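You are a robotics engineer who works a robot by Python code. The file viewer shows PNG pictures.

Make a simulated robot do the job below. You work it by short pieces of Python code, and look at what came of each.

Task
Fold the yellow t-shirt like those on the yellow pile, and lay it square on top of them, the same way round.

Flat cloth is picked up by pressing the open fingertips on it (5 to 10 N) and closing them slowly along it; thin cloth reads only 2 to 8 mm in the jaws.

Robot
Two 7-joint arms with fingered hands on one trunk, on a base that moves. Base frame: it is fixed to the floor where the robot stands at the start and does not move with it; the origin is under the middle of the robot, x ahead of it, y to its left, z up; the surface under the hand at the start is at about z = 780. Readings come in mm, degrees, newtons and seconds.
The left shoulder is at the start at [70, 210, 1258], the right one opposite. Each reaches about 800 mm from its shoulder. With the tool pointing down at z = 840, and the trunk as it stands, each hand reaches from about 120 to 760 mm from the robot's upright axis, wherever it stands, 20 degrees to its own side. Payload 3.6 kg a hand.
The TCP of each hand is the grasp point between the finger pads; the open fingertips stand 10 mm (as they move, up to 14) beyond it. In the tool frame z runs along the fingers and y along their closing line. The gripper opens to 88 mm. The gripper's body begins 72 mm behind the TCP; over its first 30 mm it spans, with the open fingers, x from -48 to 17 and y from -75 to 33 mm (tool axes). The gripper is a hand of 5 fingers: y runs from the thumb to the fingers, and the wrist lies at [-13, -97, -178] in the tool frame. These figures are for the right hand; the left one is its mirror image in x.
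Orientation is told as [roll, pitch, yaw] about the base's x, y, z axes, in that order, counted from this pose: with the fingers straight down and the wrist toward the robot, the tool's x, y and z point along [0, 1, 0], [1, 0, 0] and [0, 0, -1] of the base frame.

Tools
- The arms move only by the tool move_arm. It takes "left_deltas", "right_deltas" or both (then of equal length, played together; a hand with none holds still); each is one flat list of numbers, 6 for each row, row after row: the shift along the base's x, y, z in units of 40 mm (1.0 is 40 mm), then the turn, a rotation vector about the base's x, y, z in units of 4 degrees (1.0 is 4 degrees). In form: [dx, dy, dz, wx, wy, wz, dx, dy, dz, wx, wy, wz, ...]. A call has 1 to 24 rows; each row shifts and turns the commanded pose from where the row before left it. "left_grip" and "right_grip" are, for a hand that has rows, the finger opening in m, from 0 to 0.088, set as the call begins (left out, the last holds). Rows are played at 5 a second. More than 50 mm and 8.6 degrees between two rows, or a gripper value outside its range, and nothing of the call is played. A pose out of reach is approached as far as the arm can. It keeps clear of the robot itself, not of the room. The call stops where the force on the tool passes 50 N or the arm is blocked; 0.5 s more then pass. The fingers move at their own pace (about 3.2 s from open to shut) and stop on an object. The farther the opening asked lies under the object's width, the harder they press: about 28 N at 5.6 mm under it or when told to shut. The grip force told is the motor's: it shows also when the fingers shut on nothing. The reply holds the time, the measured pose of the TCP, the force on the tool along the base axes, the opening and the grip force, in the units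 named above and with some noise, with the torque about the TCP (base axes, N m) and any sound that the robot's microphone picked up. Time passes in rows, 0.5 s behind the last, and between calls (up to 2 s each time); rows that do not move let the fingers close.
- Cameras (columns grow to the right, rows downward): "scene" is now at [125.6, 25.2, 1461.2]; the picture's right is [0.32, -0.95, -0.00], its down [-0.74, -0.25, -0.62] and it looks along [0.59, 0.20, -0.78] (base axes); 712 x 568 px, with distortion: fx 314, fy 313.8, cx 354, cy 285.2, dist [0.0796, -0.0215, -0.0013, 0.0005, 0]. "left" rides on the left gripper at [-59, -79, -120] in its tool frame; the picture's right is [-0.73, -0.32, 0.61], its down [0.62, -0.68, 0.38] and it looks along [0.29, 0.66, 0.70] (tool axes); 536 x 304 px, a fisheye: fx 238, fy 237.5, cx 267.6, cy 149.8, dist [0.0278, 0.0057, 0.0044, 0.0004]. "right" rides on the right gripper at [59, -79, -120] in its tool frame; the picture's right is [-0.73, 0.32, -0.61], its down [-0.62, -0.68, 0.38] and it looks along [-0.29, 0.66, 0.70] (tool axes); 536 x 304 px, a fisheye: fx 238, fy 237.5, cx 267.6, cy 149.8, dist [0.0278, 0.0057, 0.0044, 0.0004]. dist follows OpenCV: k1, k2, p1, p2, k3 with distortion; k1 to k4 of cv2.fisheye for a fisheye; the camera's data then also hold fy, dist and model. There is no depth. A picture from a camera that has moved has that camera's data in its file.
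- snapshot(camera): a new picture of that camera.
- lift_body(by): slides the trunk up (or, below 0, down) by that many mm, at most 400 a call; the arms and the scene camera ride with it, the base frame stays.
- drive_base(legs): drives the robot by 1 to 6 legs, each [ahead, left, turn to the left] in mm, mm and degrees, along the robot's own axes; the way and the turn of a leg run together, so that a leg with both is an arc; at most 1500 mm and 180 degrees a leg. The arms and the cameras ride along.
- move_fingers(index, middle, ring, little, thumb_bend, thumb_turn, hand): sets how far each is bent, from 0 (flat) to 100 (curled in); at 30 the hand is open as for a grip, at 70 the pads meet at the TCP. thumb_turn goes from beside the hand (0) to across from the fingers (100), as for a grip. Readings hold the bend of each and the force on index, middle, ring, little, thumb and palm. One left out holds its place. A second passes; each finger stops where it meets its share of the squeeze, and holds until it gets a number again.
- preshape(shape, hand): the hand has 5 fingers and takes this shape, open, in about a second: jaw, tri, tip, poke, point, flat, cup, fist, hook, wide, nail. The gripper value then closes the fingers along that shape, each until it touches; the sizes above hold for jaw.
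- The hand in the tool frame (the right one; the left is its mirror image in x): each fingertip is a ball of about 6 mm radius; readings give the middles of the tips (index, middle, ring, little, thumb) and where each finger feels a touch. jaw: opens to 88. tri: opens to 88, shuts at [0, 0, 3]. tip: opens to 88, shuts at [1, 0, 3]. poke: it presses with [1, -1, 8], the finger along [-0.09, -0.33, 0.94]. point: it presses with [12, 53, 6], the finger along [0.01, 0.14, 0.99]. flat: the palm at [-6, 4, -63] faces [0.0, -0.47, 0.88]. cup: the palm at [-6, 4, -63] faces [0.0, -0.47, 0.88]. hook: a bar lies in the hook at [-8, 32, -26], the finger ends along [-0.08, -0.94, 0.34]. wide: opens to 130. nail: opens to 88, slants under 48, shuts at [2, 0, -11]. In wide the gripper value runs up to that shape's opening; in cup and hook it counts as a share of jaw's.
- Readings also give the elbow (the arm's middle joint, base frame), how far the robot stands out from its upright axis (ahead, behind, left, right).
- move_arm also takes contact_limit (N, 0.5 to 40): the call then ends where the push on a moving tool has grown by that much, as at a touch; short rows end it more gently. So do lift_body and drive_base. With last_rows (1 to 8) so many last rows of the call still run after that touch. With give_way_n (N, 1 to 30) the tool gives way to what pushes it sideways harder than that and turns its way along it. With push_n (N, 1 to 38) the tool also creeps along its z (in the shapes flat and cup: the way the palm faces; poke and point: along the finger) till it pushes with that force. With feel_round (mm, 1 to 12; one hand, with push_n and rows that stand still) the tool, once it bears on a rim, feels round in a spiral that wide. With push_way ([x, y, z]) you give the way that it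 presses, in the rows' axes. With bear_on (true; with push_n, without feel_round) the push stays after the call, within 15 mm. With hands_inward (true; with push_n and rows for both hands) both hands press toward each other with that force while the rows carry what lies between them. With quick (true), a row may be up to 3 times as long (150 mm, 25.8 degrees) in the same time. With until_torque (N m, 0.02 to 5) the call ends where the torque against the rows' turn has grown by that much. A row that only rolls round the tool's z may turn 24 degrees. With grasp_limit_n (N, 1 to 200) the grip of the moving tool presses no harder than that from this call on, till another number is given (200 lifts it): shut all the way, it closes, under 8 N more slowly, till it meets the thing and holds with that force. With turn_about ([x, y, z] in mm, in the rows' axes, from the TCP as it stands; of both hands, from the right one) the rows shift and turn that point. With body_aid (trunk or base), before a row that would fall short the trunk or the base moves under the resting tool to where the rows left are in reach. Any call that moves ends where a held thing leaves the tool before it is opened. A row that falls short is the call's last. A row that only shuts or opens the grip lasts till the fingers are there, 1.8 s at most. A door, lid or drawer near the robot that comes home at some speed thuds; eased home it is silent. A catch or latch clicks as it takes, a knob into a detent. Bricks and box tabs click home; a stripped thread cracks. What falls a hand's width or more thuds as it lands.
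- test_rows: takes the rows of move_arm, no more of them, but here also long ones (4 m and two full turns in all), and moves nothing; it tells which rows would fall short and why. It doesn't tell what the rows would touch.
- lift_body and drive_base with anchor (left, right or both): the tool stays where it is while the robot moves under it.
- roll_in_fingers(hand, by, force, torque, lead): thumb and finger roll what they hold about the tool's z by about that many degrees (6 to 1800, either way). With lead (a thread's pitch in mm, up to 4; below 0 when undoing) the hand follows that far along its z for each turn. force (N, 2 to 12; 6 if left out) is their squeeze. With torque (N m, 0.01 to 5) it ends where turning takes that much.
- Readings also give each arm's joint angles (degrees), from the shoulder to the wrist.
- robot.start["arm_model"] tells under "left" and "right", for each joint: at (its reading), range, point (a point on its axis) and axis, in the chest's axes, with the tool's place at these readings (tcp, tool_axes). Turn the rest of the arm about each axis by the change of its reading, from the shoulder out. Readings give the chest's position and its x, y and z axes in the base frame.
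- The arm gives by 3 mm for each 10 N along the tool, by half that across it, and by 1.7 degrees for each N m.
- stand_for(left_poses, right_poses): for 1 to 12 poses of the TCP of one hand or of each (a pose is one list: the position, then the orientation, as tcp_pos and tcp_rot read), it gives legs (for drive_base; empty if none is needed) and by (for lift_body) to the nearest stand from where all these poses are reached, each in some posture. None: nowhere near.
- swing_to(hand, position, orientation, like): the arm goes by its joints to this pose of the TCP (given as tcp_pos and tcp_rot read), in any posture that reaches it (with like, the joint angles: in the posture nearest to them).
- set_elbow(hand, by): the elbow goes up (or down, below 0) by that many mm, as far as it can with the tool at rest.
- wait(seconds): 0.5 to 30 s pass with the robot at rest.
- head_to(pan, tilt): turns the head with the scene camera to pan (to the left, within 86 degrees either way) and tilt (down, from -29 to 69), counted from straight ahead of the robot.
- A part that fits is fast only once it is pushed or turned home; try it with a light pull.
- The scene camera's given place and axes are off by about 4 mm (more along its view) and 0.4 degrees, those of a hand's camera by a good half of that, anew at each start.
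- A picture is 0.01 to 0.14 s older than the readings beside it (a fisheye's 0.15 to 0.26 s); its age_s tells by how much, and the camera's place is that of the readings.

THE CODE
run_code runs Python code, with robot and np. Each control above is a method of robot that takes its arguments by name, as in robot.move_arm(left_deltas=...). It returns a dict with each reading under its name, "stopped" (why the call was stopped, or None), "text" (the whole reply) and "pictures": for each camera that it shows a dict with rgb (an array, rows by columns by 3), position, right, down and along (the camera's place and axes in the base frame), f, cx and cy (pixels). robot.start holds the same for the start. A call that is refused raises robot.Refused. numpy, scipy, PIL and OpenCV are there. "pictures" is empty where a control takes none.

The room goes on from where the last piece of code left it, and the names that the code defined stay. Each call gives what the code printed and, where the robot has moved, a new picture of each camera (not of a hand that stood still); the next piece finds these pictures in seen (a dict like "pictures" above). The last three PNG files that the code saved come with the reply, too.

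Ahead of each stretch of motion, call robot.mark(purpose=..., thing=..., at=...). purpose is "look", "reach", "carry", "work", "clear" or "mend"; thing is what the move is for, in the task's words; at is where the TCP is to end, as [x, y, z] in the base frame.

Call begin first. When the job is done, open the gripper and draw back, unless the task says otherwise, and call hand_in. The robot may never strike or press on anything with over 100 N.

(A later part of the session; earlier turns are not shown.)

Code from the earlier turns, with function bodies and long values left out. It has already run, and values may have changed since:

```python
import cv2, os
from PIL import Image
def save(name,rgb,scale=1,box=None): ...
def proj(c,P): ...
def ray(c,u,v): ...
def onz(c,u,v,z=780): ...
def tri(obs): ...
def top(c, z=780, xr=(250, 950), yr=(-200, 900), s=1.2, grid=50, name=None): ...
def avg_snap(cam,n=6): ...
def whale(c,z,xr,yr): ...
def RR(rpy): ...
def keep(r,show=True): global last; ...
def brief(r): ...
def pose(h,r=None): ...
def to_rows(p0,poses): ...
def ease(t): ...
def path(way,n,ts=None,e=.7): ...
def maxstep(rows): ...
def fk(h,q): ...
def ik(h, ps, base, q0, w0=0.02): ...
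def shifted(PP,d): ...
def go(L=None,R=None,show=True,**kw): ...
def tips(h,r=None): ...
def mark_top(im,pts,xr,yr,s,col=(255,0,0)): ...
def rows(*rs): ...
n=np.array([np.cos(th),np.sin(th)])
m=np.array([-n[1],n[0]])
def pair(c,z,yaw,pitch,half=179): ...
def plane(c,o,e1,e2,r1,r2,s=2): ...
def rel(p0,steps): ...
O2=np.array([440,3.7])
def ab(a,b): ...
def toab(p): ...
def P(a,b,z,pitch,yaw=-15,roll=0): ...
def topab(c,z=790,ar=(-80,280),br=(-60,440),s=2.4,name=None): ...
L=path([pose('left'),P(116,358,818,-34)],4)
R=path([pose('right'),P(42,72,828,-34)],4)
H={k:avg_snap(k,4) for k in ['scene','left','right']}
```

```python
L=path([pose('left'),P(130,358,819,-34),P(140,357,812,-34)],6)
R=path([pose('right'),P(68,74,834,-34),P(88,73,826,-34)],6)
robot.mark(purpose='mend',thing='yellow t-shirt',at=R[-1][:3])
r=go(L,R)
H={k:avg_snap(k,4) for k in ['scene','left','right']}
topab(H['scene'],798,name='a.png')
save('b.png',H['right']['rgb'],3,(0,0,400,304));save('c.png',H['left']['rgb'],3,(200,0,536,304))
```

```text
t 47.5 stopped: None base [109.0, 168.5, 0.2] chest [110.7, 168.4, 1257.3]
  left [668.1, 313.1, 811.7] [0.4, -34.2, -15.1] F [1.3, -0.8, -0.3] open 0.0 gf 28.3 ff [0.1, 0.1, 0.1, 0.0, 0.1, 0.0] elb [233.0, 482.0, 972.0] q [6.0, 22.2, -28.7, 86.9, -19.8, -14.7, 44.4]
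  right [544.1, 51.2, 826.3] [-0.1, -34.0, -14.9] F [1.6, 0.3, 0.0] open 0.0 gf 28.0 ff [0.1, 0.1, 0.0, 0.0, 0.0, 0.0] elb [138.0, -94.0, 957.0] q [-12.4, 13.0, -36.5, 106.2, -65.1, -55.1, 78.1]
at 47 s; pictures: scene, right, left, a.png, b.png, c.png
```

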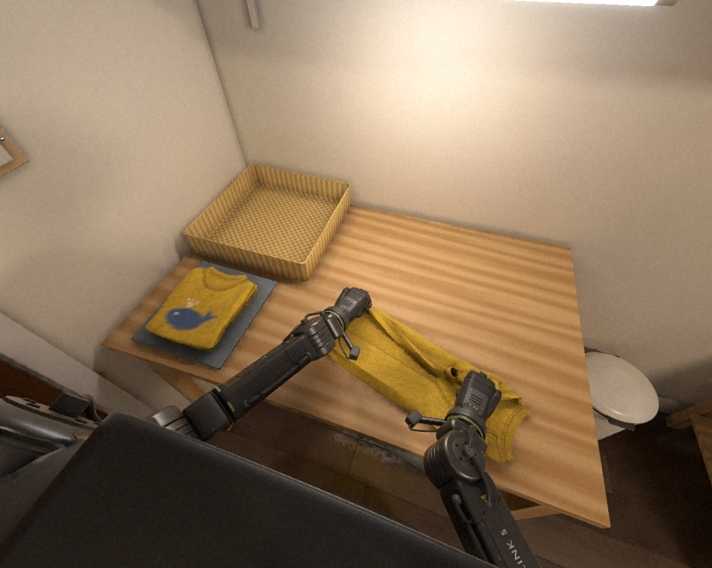

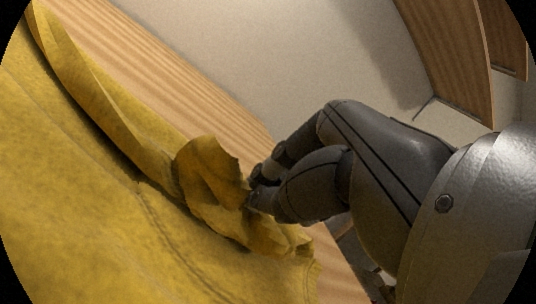

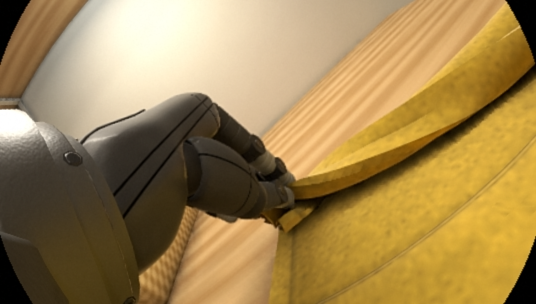

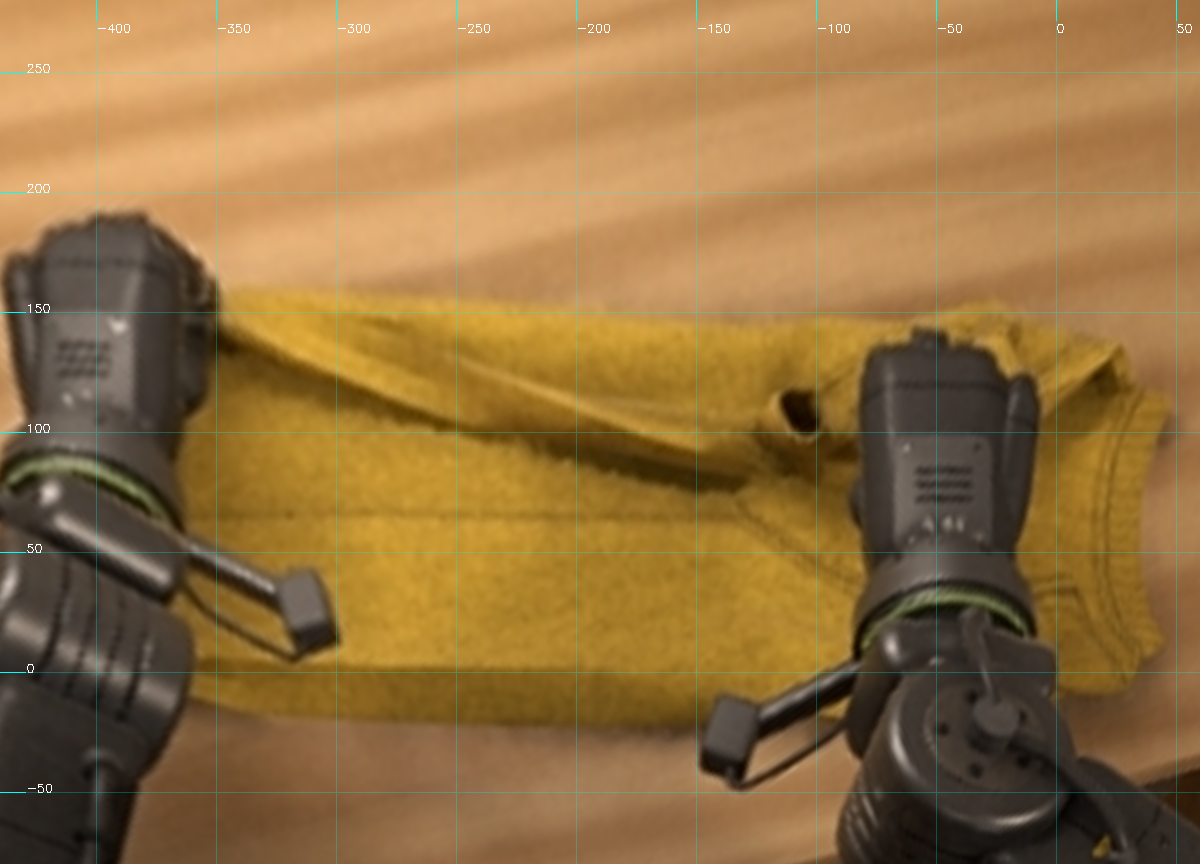

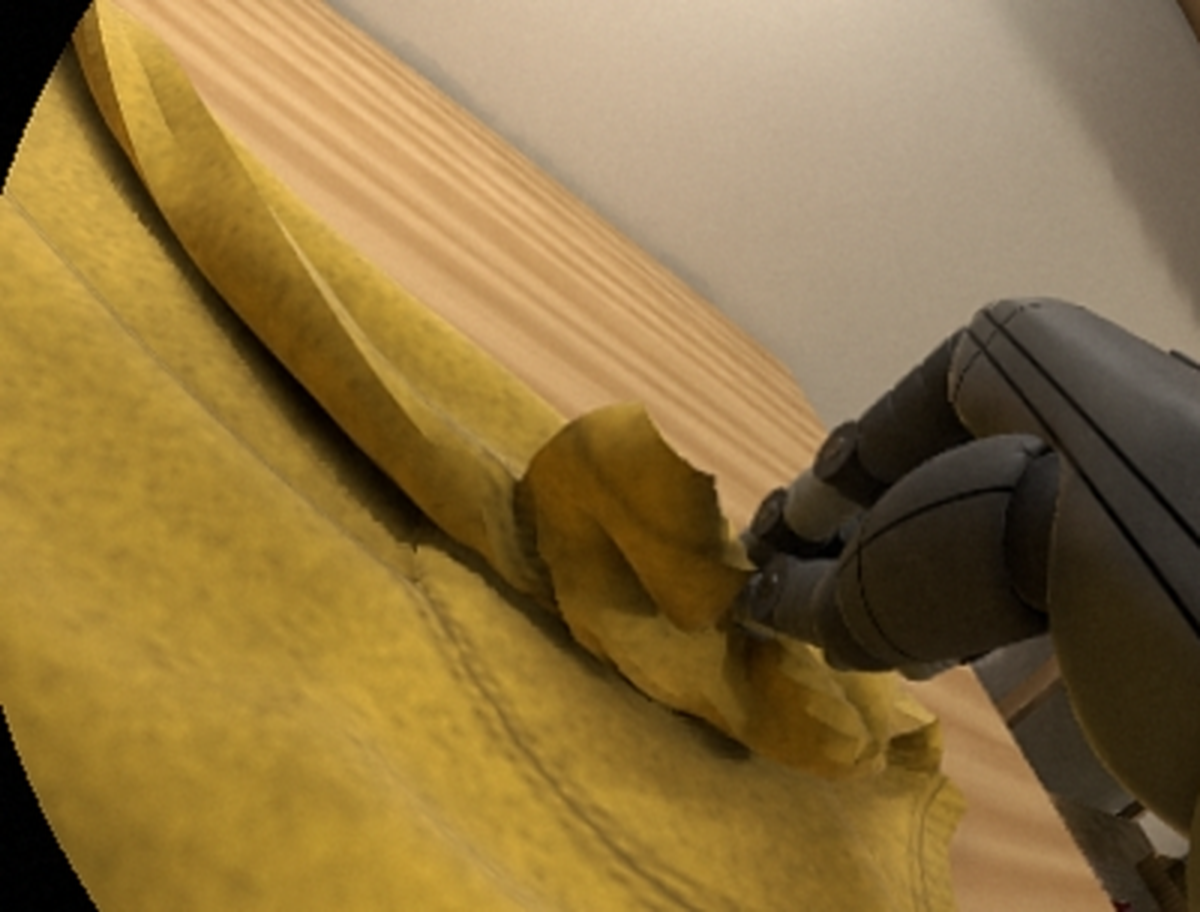

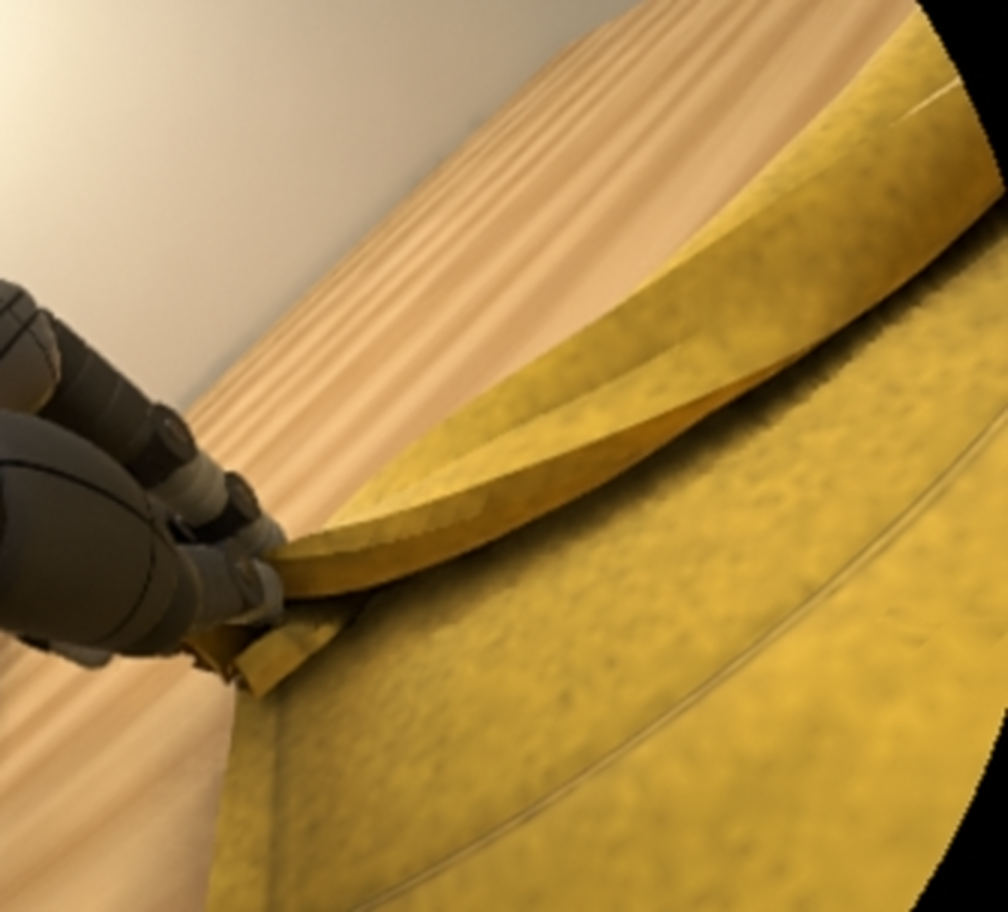

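```python
R=path([pose('right'),P(62,72,824,-34)],4)
L=path([pose('left'),P(137,357,810,-34)],4)
robot.mark(purpose='work',thing='yellow t-shirt',at=R[-1][:3])
r=go(L,R)
robot.mark(purpose='clear',thing='yellow t-shirt',at=P(90,365,880,0)[:3])
L=[P(137,357,810,-34),P(136,357,811,-34),P(134,357,812,-34),P(130,357,814,-34),P(122,357,818,-34),P(110,358,828,-33),P(98,361,846,-31),P(90,365,868,-28),P(86,368,885,-25)]
R=[P(62,72,824,-34),P(61,72,824,-34),P(59,72,824,-34),P(55,72,825,-34),P(46,72,828,-34),P(34,71,836,-33),P(22,66,852,-31),P(14,56,874,-28),P(10,45,892,-25)]
r=go(L,R,left_grip=.036,right_grip=.036)
H={k:avg_snap(k,6) for k in ['scene','left','right']}
topab(H['scene'],798,name='a.png')
save('b.png',H['right']['rgb'],3,(0,0,400,304));save('c.png',H['left']['rgb'],3,(200,0,536,304))
```

```text
t 48.7 stopped: None base [109.0, 168.5, 0.2] chest [110.5, 168.4, 1257.9]
  left [664.7, 312.8, 810.5] [-0.5, -34.0, -14.6] F [1.0, -0.9, -1.0] open 0.0 gf 28.2 ff [0.1, 0.1, 0.1, 0.1, 0.1, 0.1] elb [231.0, 483.0, 973.0] q [5.6, 22.4, -28.7, 87.1, -19.3, -14.5, 44.6]
  right [518.6, 57.8, 824.1] [-0.1, -34.1, -14.8] F [2.2, 0.3, -0.3] open 0.0 gf 27.2 ff [0.1, 0.1, 0.1, 0.0, 0.0, 0.0] elb [121.0, -97.0, 961.0] q [-15.5, 13.7, -38.6, 107.8, -68.5, -56.8, 80.5]
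t 51.0 stopped: None base [109.0, 168.5, 0.2] chest [110.3, 168.7, 1257.5]
  left [618.1, 337.1, 884.7] [0.0, -24.8, -15.0] F [1.2, -1.4, -0.3] open 35.9 gf 0.0 ff [0.1, 0.0, 0.0, 0.1, 0.1, 0.1] elb [232.0, 569.0, 1022.0] q [7.4, 41.6, -35.9, 112.6, -0.9, -38.8, 44.6]
  right [461.3, 44.7, 892.2] [0.2, -25.0, -14.9] F [1.3, 0.1, 0.2] open 35.1 gf 0.1 ff [0.1, 0.0, 0.0, 0.0, 0.1, 0.1] elb [79.0, -116.0, 976.0] q [-24.0, 17.2, -37.7, 132.1, -54.0, -67.4, 60.5]
at 51 s; pictures: scene, right, left, a.png, b.png, c.png
```

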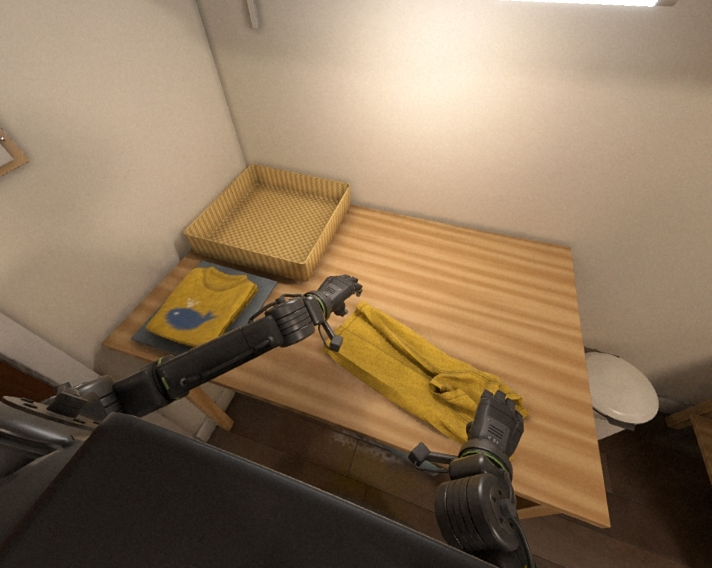

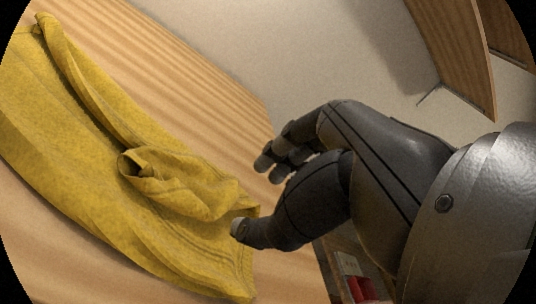

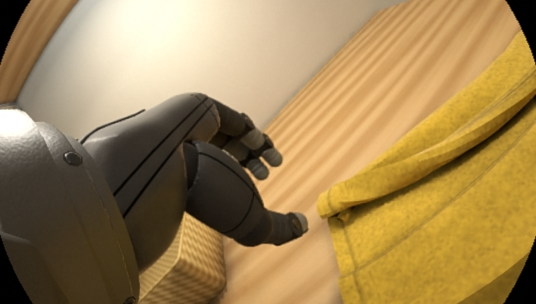

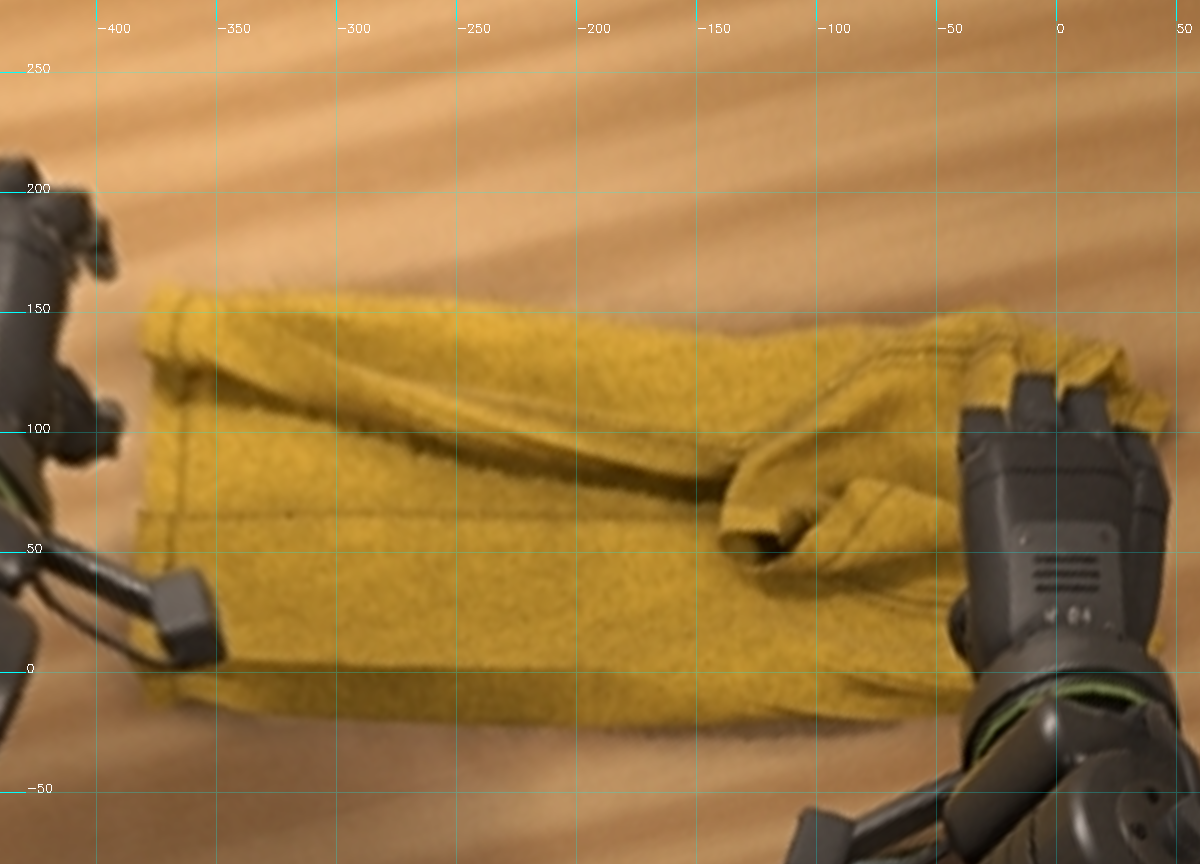

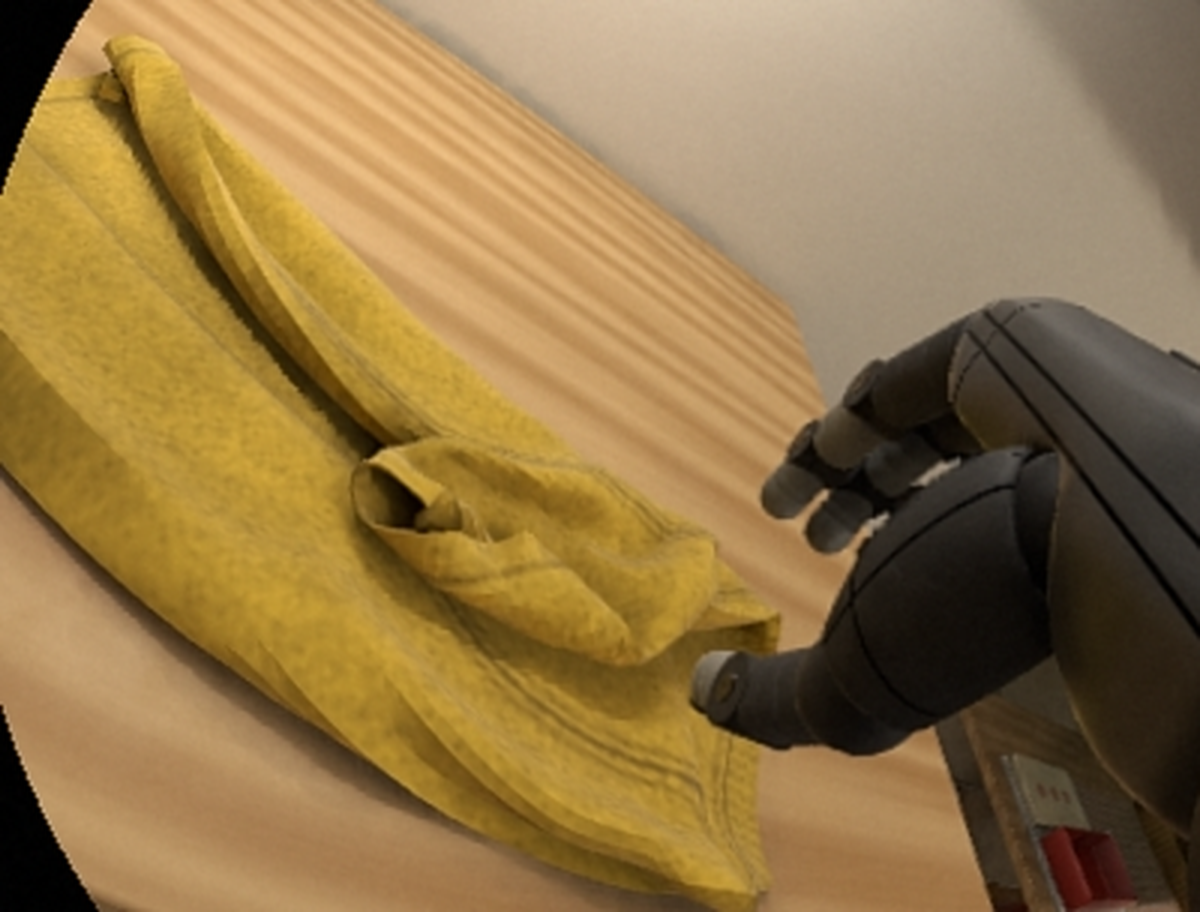

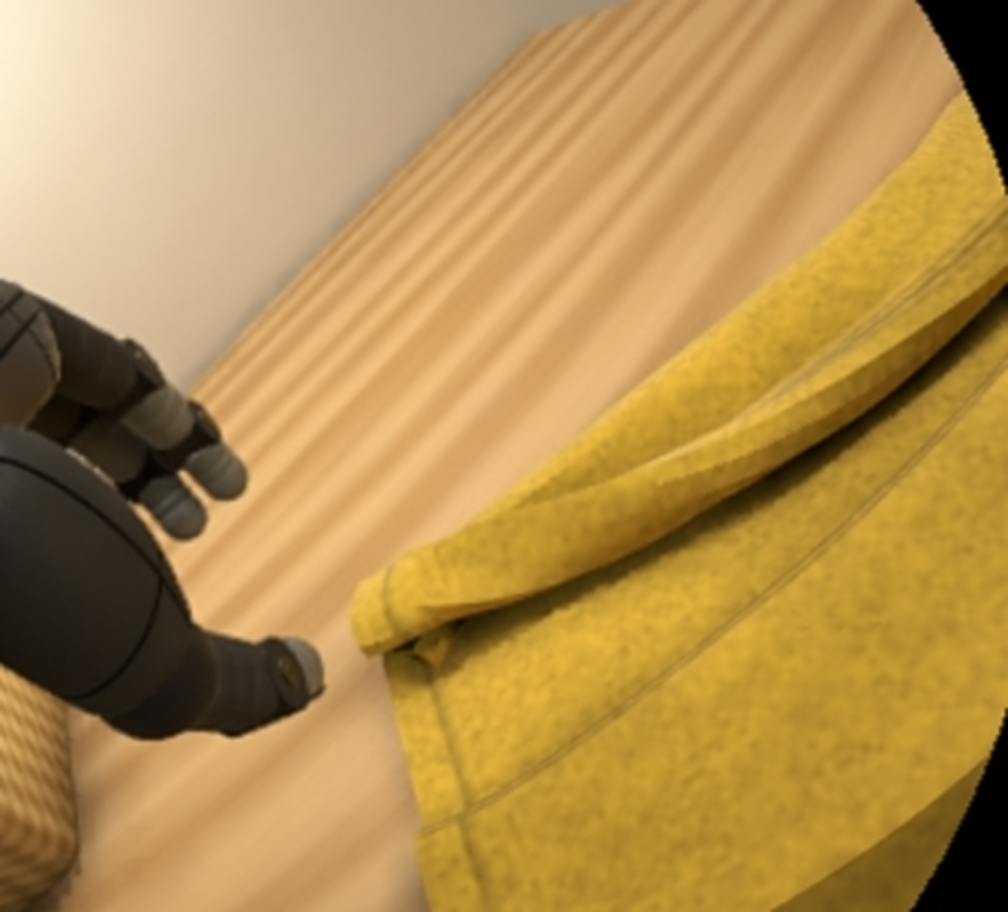

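```python
def abpix(c,px,py,z=798,ar=(-80,280),br=(-60,440),s=2.4):
    return proj(c,[*ab(ar[1]-py/s,br[1]-px/s),z])
obs=dict(cuffcorner=[(H['right'],525/3,533/3),(H['scene'],*abpix(H['scene'],860,480))],
 cuffloop=[(H['right'],352/3,490/3),(H['scene'],*abpix(H['scene'],722,540))],
 armpitB=[(H['right'],388/3,565/3),(H['scene'],*abpix(H['scene'],742,500))],
 hemB=[(H['left'],200+468/3,812/3),(H['scene'],*abpix(H['scene'],174,515))],
 hemBedge=[(H['left'],200+417/3,832/3),(H['scene'],*abpix(H['scene'],139,513))],
 hemAridge=[(H['left'],200+363/3,652/3),(H['scene'],*abpix(H['scene'],145,352))],
 hemAfar=[(H['left'],200+355/3,588/3),(H['scene'],*abpix(H['scene'],145,292))],
 shA=[(H['right'],778/3,617/3),(H['scene'],*abpix(H['scene'],1122,345))])
for k,o in obs.items():
    p,e=tri(o);print(k,toab(p),p[2].round(),e)
save('a.png',H['right']['rgb'],7,(100,120,280,260));save('b.png',H['scene']['rgb'],10,(415,350,535,440));save('c.png',H['left']['rgb'],8,(300,130,440,260))
```

```text
cuffcorner [78.  85.3] 802.0 [array([2.6, 1.9]), array([-1.5, -0.9])]
cuffloop [ 58.9 141.7] 787.0 [array([2.5, 0.7]), array([-1.2, -0.1])]
armpitB [125.3 128.9] 688.0 [array([-1.3, -0.6]), array([0.9, 0.3])]
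hemB [ 77.6 375.4] 771.0 [array([-1.8,  0.4]), array([0.4, 0.5])]
hemBedge [ 77.2 390.3] 775.0 [array([-0.4,  0.3]), array([0.2, 0.1])]
hemAridge [130.6 377.8] 803.0 [array([-0., -0.]), array([-0.,  0.])]
hemAfar [148.8 371.5] 813.0 [array([-2.1,  0.9]), array([0.7, 0.5])]
shA [136.1 -27.1] 799.0 [array([0.1, 0.2]), array([-0.1, -0.1])]
at 51 s; pictures: a.png, b.png, c.png
```

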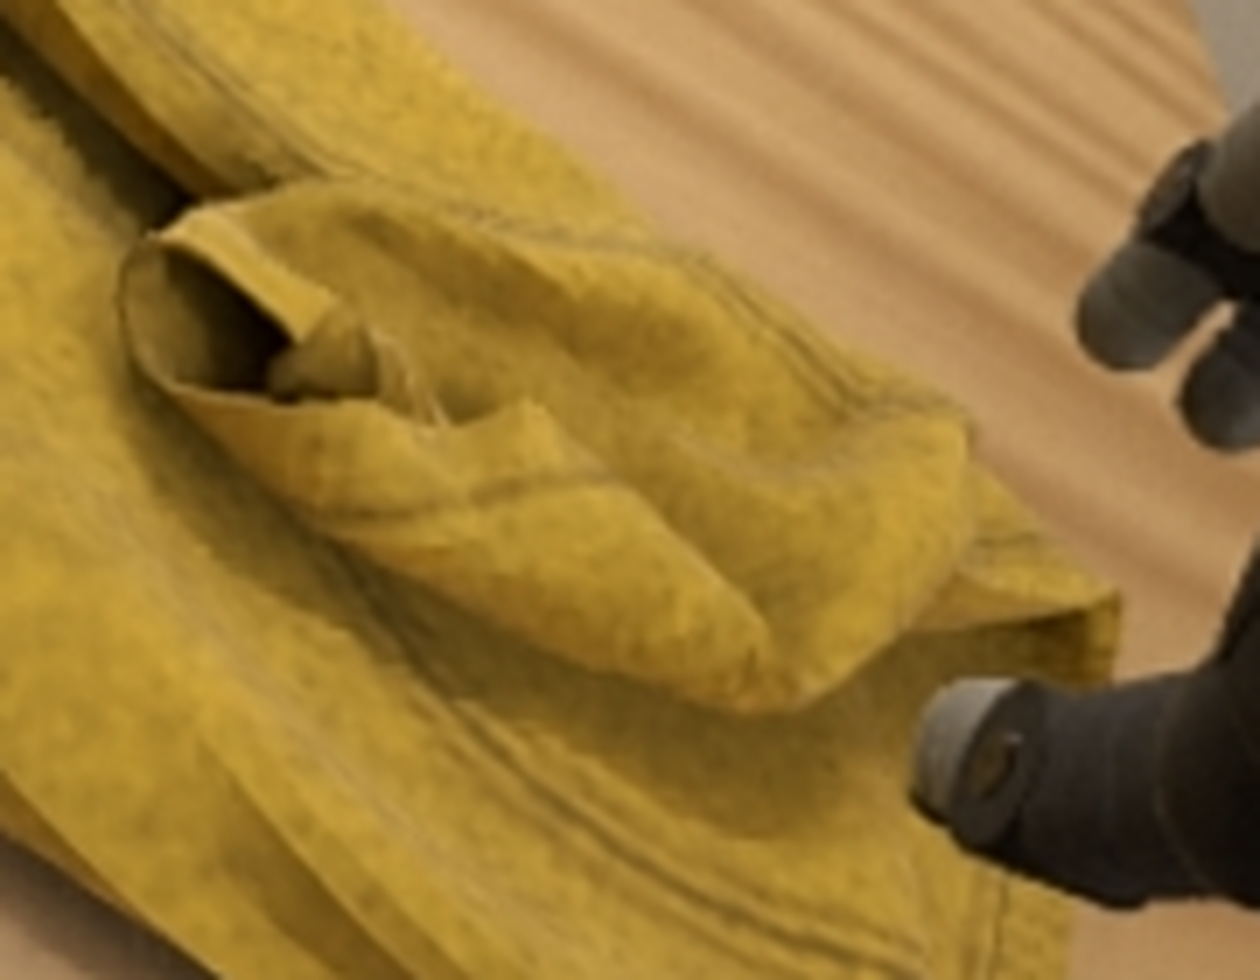

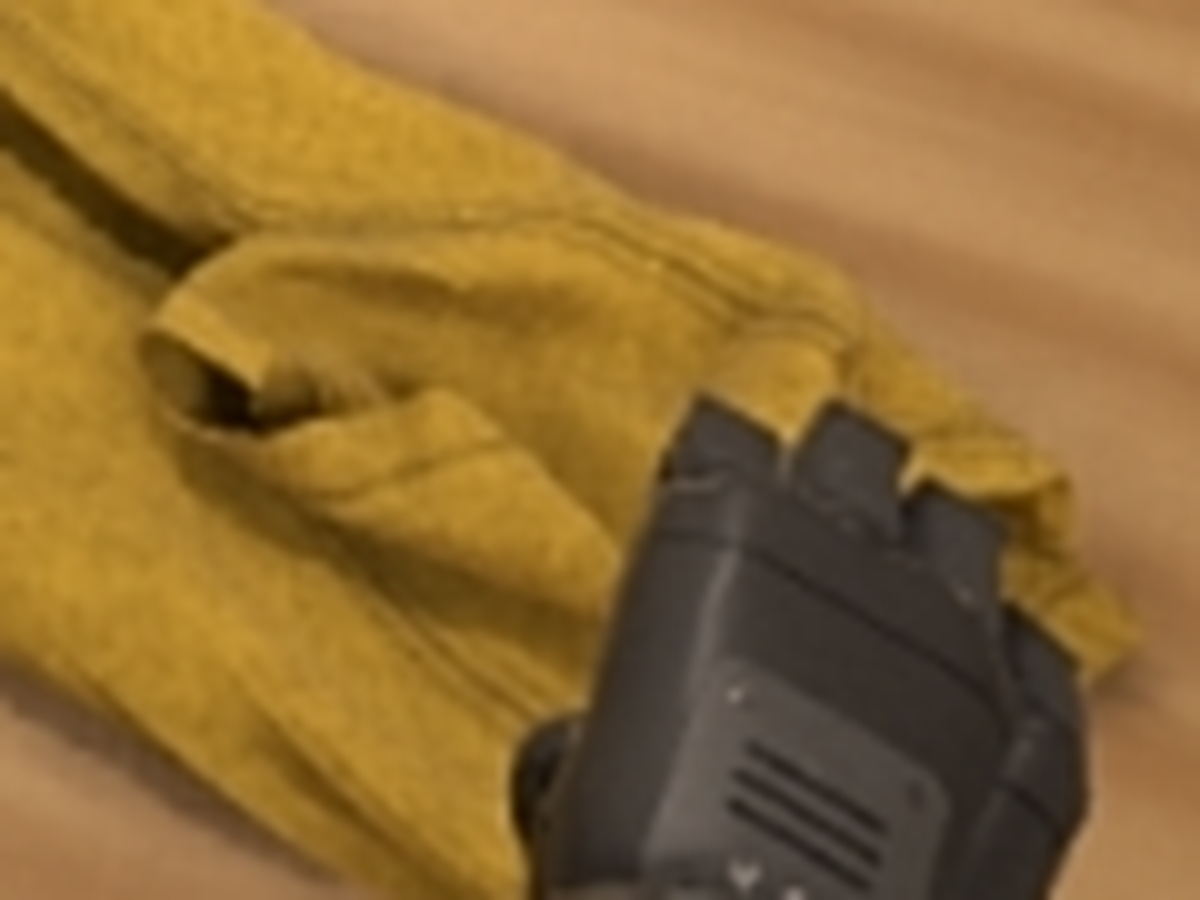

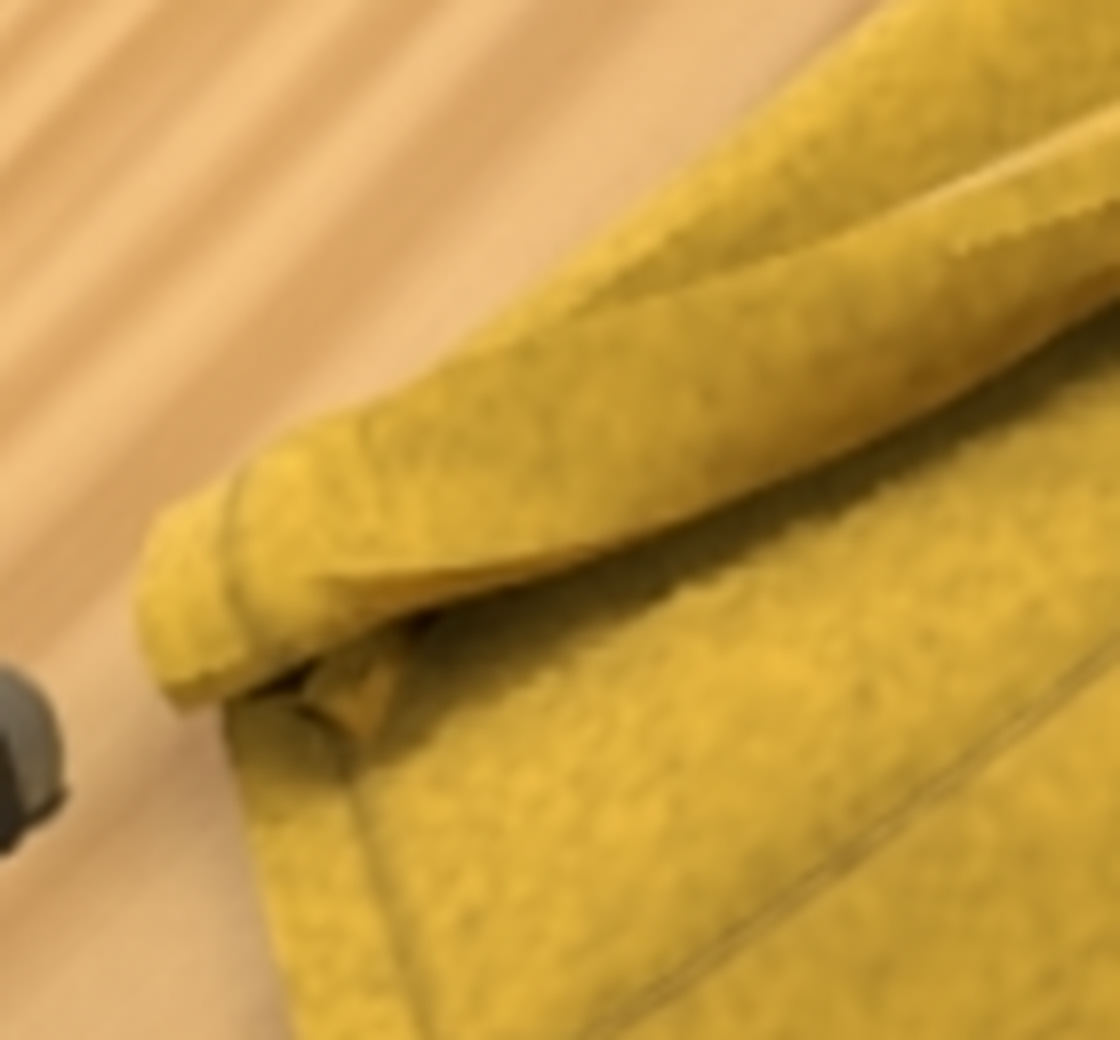

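```python
a1=topab(H['right'],805,(-40,180),(-60,180),3.5);a2=topab(H['scene'],805,(-40,180),(-60,180),3.5)
Image.fromarray(np.hstack([a1,a2])).save('a.png')
a1=topab(H['left'],800,(-40,180),(180,420),3.5);a2=topab(H['right'],800,(-40,180),(180,420),3.5)
Image.fromarray(np.hstack([a1,a2])).save('b.png')
for k in H: print(k,toab(H[k]['position']),H[k]['position'][2])
p,e=tri([(H['left'],300+180/8,130+710/8),(H['right'],107/3,48/3)]);print(toab(p),p[2],e)
p,e=tri([(H['left'],300+368/8,130+745/8),(H['right'],97/3,92/3)]);print(toab(p),p[2],e)
```

```text
scene [-249.1  129.8] 1461.3
left [-36.5 309. ] 960.8
right [-112.3  103.7] 967.6
[121.  374.3] 808.1257555788632 [array([0.3, 0.7]), array([ 0.5, -0.3])]
[110.2 358.4] 796.1838981530393 [array([0.3, 1. ]), array([ 0.7, -0.3])]
at 51 s; pictures: a.png, b.png
```

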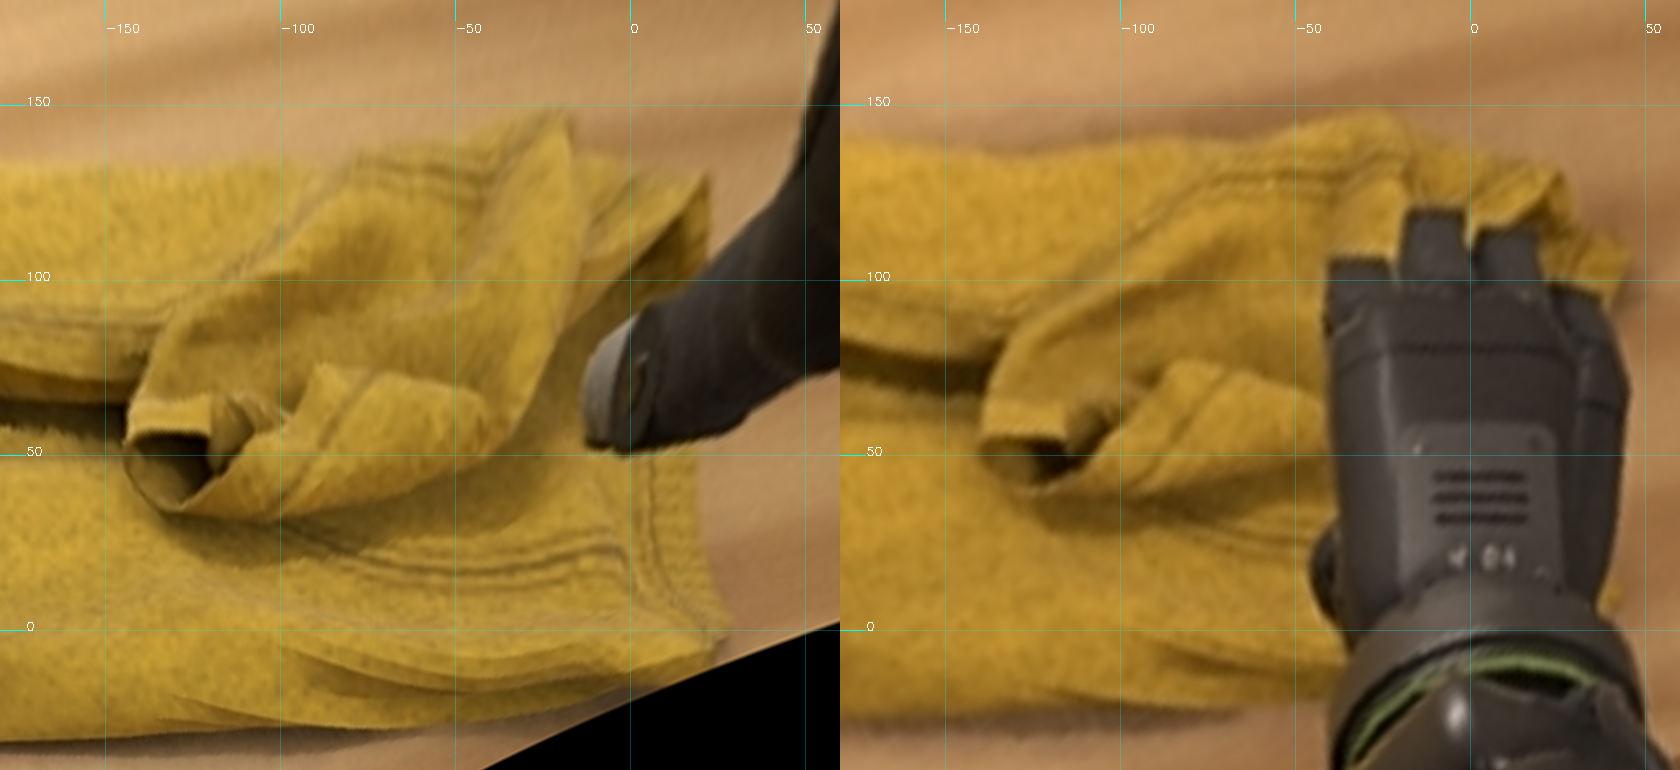

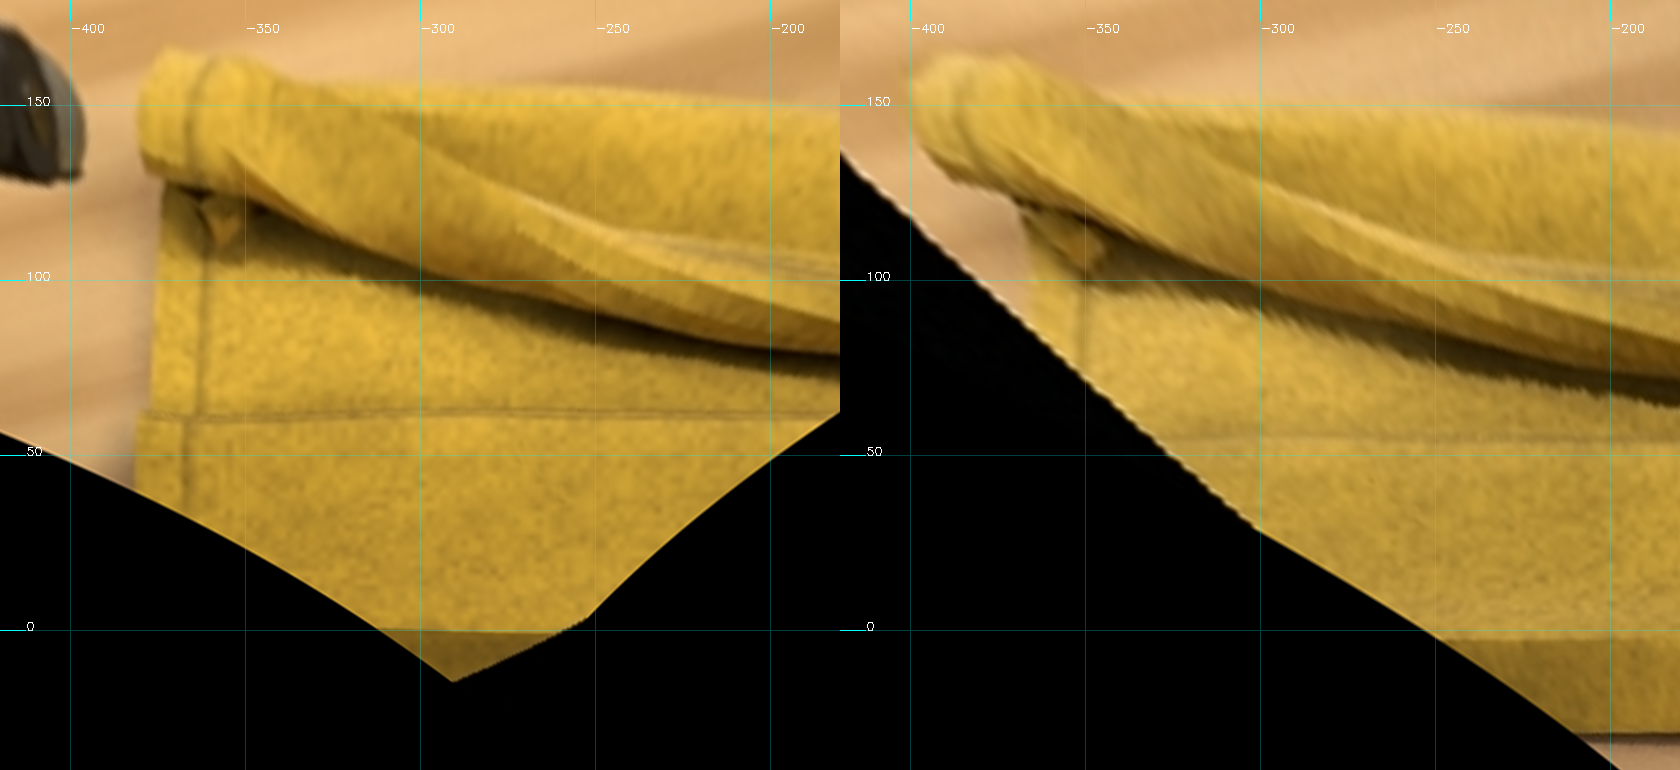

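```python
robot.mark(purpose='mend',thing='yellow t-shirt',at=P(88,70,805,0)[:3])
R=path([pose('right'),P(70,65,850,-6),P(88,70,822,0),P(88,70,805,0)],9,ts=[0,.5,.78,1])
r=go(R=R,right_grip=0.006)
R=[P(88-16*min(1,i/14),70,805,0) for i in range(1,16)]
robot.mark(purpose='mend',thing='yellow t-shirt',at=R[-1][:3])
r=go(R=R,right_grip=0.084)
H={k:avg_snap(k,4) for k in ['scene','left','right']}
topab(H['scene'],798,name='a.png');save('b.png',H['right']['rgb'],3,(0,0,400,304))
```

```text
t 53.1 stopped: None base [109.0, 168.5, 0.2] chest [110.9, 168.9, 1257.2]
  left [618.1, 337.3, 884.5] [0.0, -24.8, -15.0] F [0.9, -1.1, -1.0] open 35.9 gf 0.0 ff [0.0, 0.0, 0.0, 0.0, 0.0, 0.0] elb [232.0, 570.0, 1022.0] q [7.3, 41.6, -35.9, 112.8, -0.9, -38.9, 44.6]
  right [542.9, 48.7, 805.1] [-0.2, 0.1, -15.4] F [0.2, 0.1, 0.6] open 5.2 gf 0.1 ff [0.0, 0.1, 0.0, 0.0, 0.0, 0.0] elb [185.0, -68.0, 950.0] q [-3.9, 7.1, -25.3, 108.9, -20.1, -74.7, 43.0]
t 56.3 stopped: None base [109.0, 168.5, 0.2] chest [110.8, 168.9, 1258.0]
  left [618.0, 337.3, 884.5] [0.0, -24.8, -15.0] F [0.9, -0.8, -0.5] open 35.9 gf 0.1 ff [0.0, 0.0, 0.0, 0.0, 0.0, 0.1] elb [232.0, 569.0, 1022.0] q [7.3, 41.6, -35.9, 112.6, -0.9, -38.8, 44.6]
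  right [527.7, 52.5, 804.9] [-0.3, 0.1, -14.9] F [-0.1, -0.2, -0.5] open 81.4 gf 0.1 ff [0.0, 0.0, 0.0, 0.0, 0.0, 0.1] elb [174.0, -72.0, 952.0] q [-6.0, 8.1, -26.8, 111.0, -20.9, -75.0, 44.2]
at 56 s; pictures: scene, right, a.png, b.png
```

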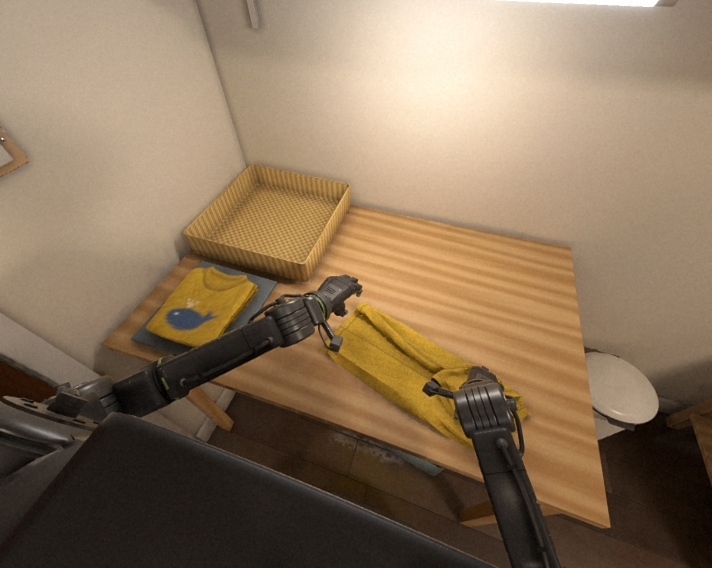

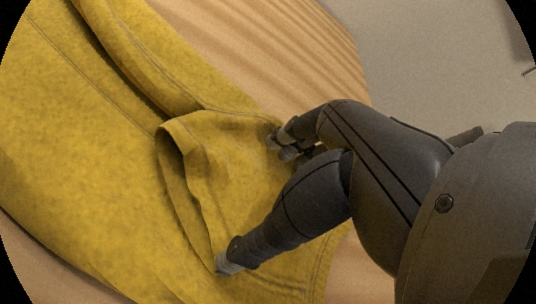

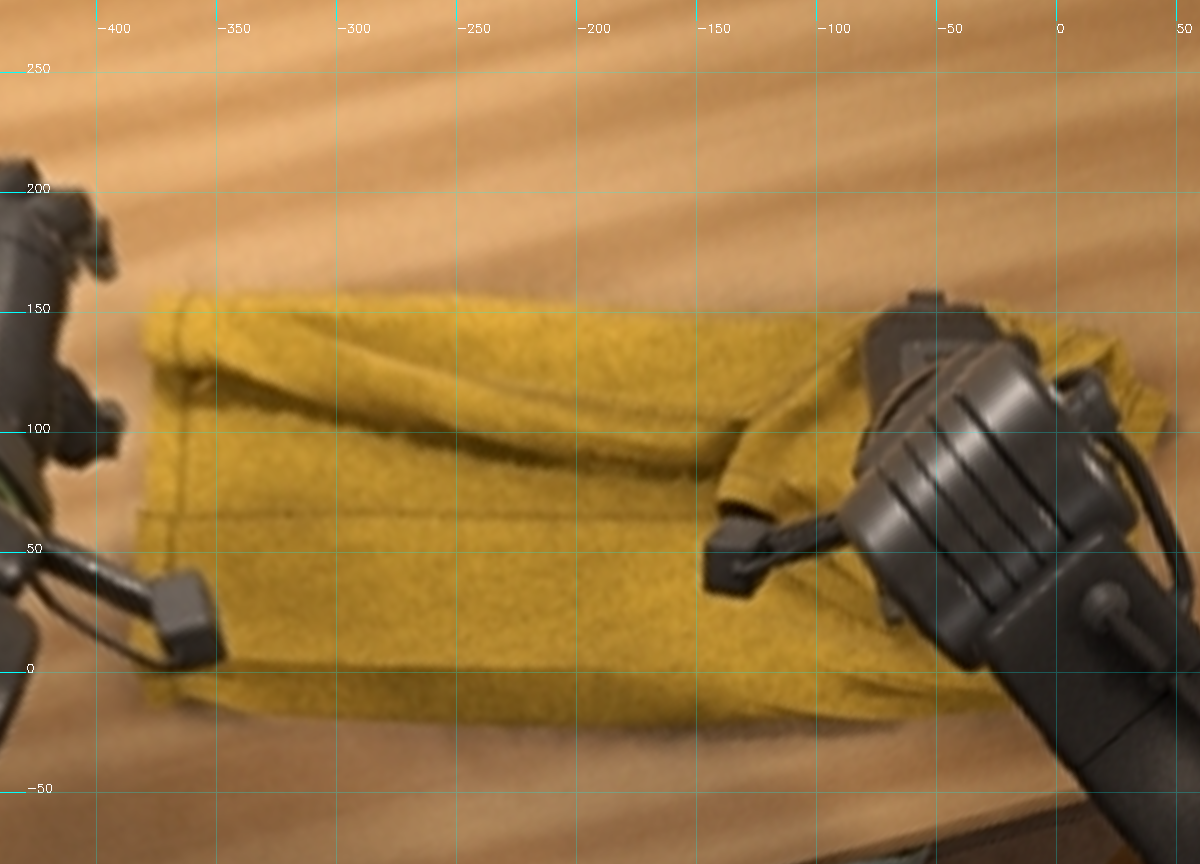

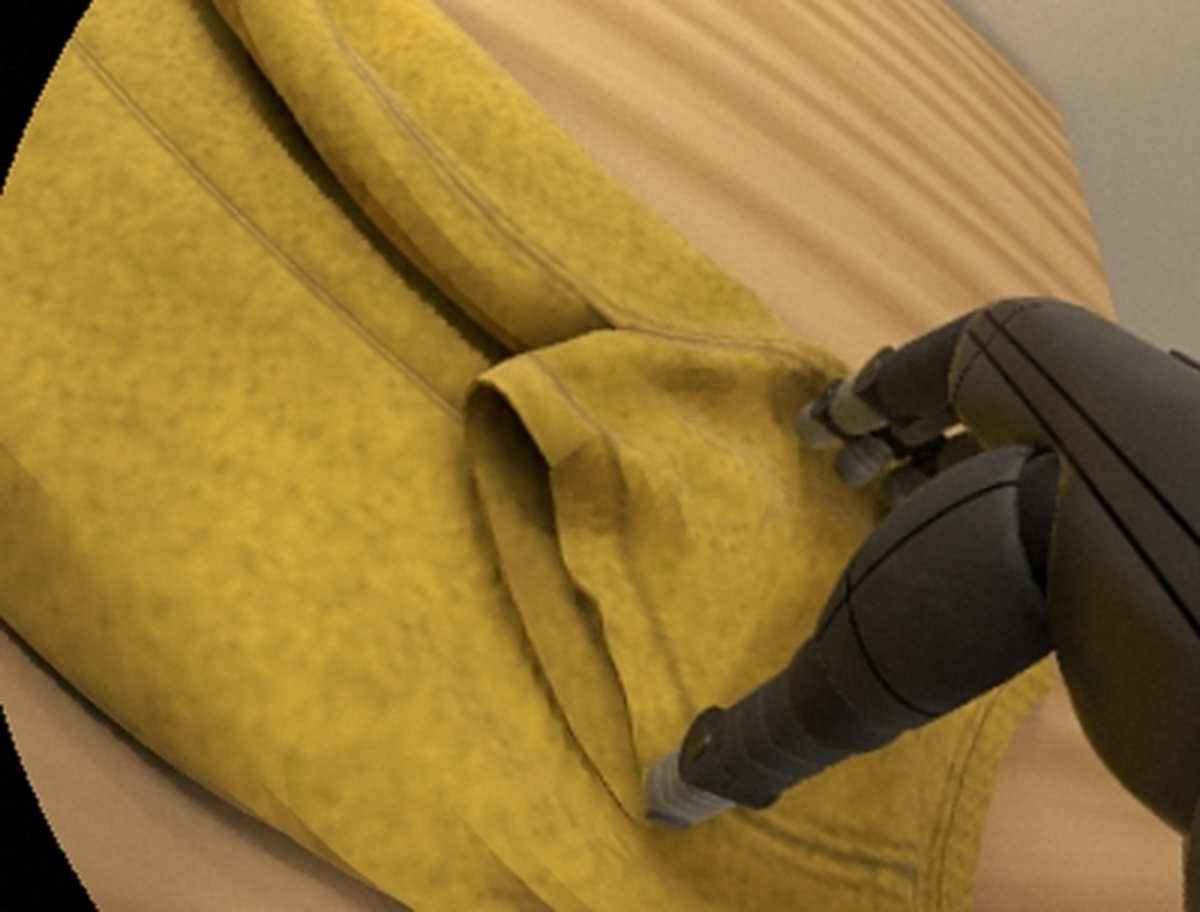

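```python
robot.mark(purpose='mend',thing='yellow t-shirt',at=P(157,360,807,0)[:3])
L=path([pose('left'),P(140,361,850,-6),P(157,360,824,0),P(157,360,807,0)],9,ts=[0,.5,.78,1])
R=path([pose('right'),P(89,70,805,0)],9)
r=go(L,R,left_grip=0.006)
H={k:avg_snap(k,3) for k in ['scene','left','right']}
topab(H['scene'],798,name='a.png');save('b.png',H['left']['rgb'],3,(200,0,536,304));save('c.png',H['right']['rgb'],3,(0,0,400,304))
```

```text
t 58.4 stopped: None base [109.0, 168.5, 0.2] chest [111.6, 168.5, 1258.0]
  left [684.8, 310.4, 807.5] [-0.2, -0.1, -15.3] F [0.1, -0.3, 0.5] open 5.5 gf 0.1 ff [0.0, 0.0, 0.0, 0.1, 0.0, 0.0] elb [346.0, 500.0, 1030.0] q [32.7, 27.4, -49.4, 79.8, 26.1, -51.2, 26.3]
  right [543.9, 48.0, 804.8] [0.0, -0.2, -14.9] F [-0.2, 0.2, 0.0] open 81.4 gf 0.0 ff [0.0, 0.0, 0.1, 0.0, 0.1, 0.0] elb [185.0, -72.0, 952.0] q [-3.8, 8.0, -25.8, 108.9, -19.6, -74.1, 43.5]
at 58 s; pictures: scene, right, left, a.png, b.png, c.png
```

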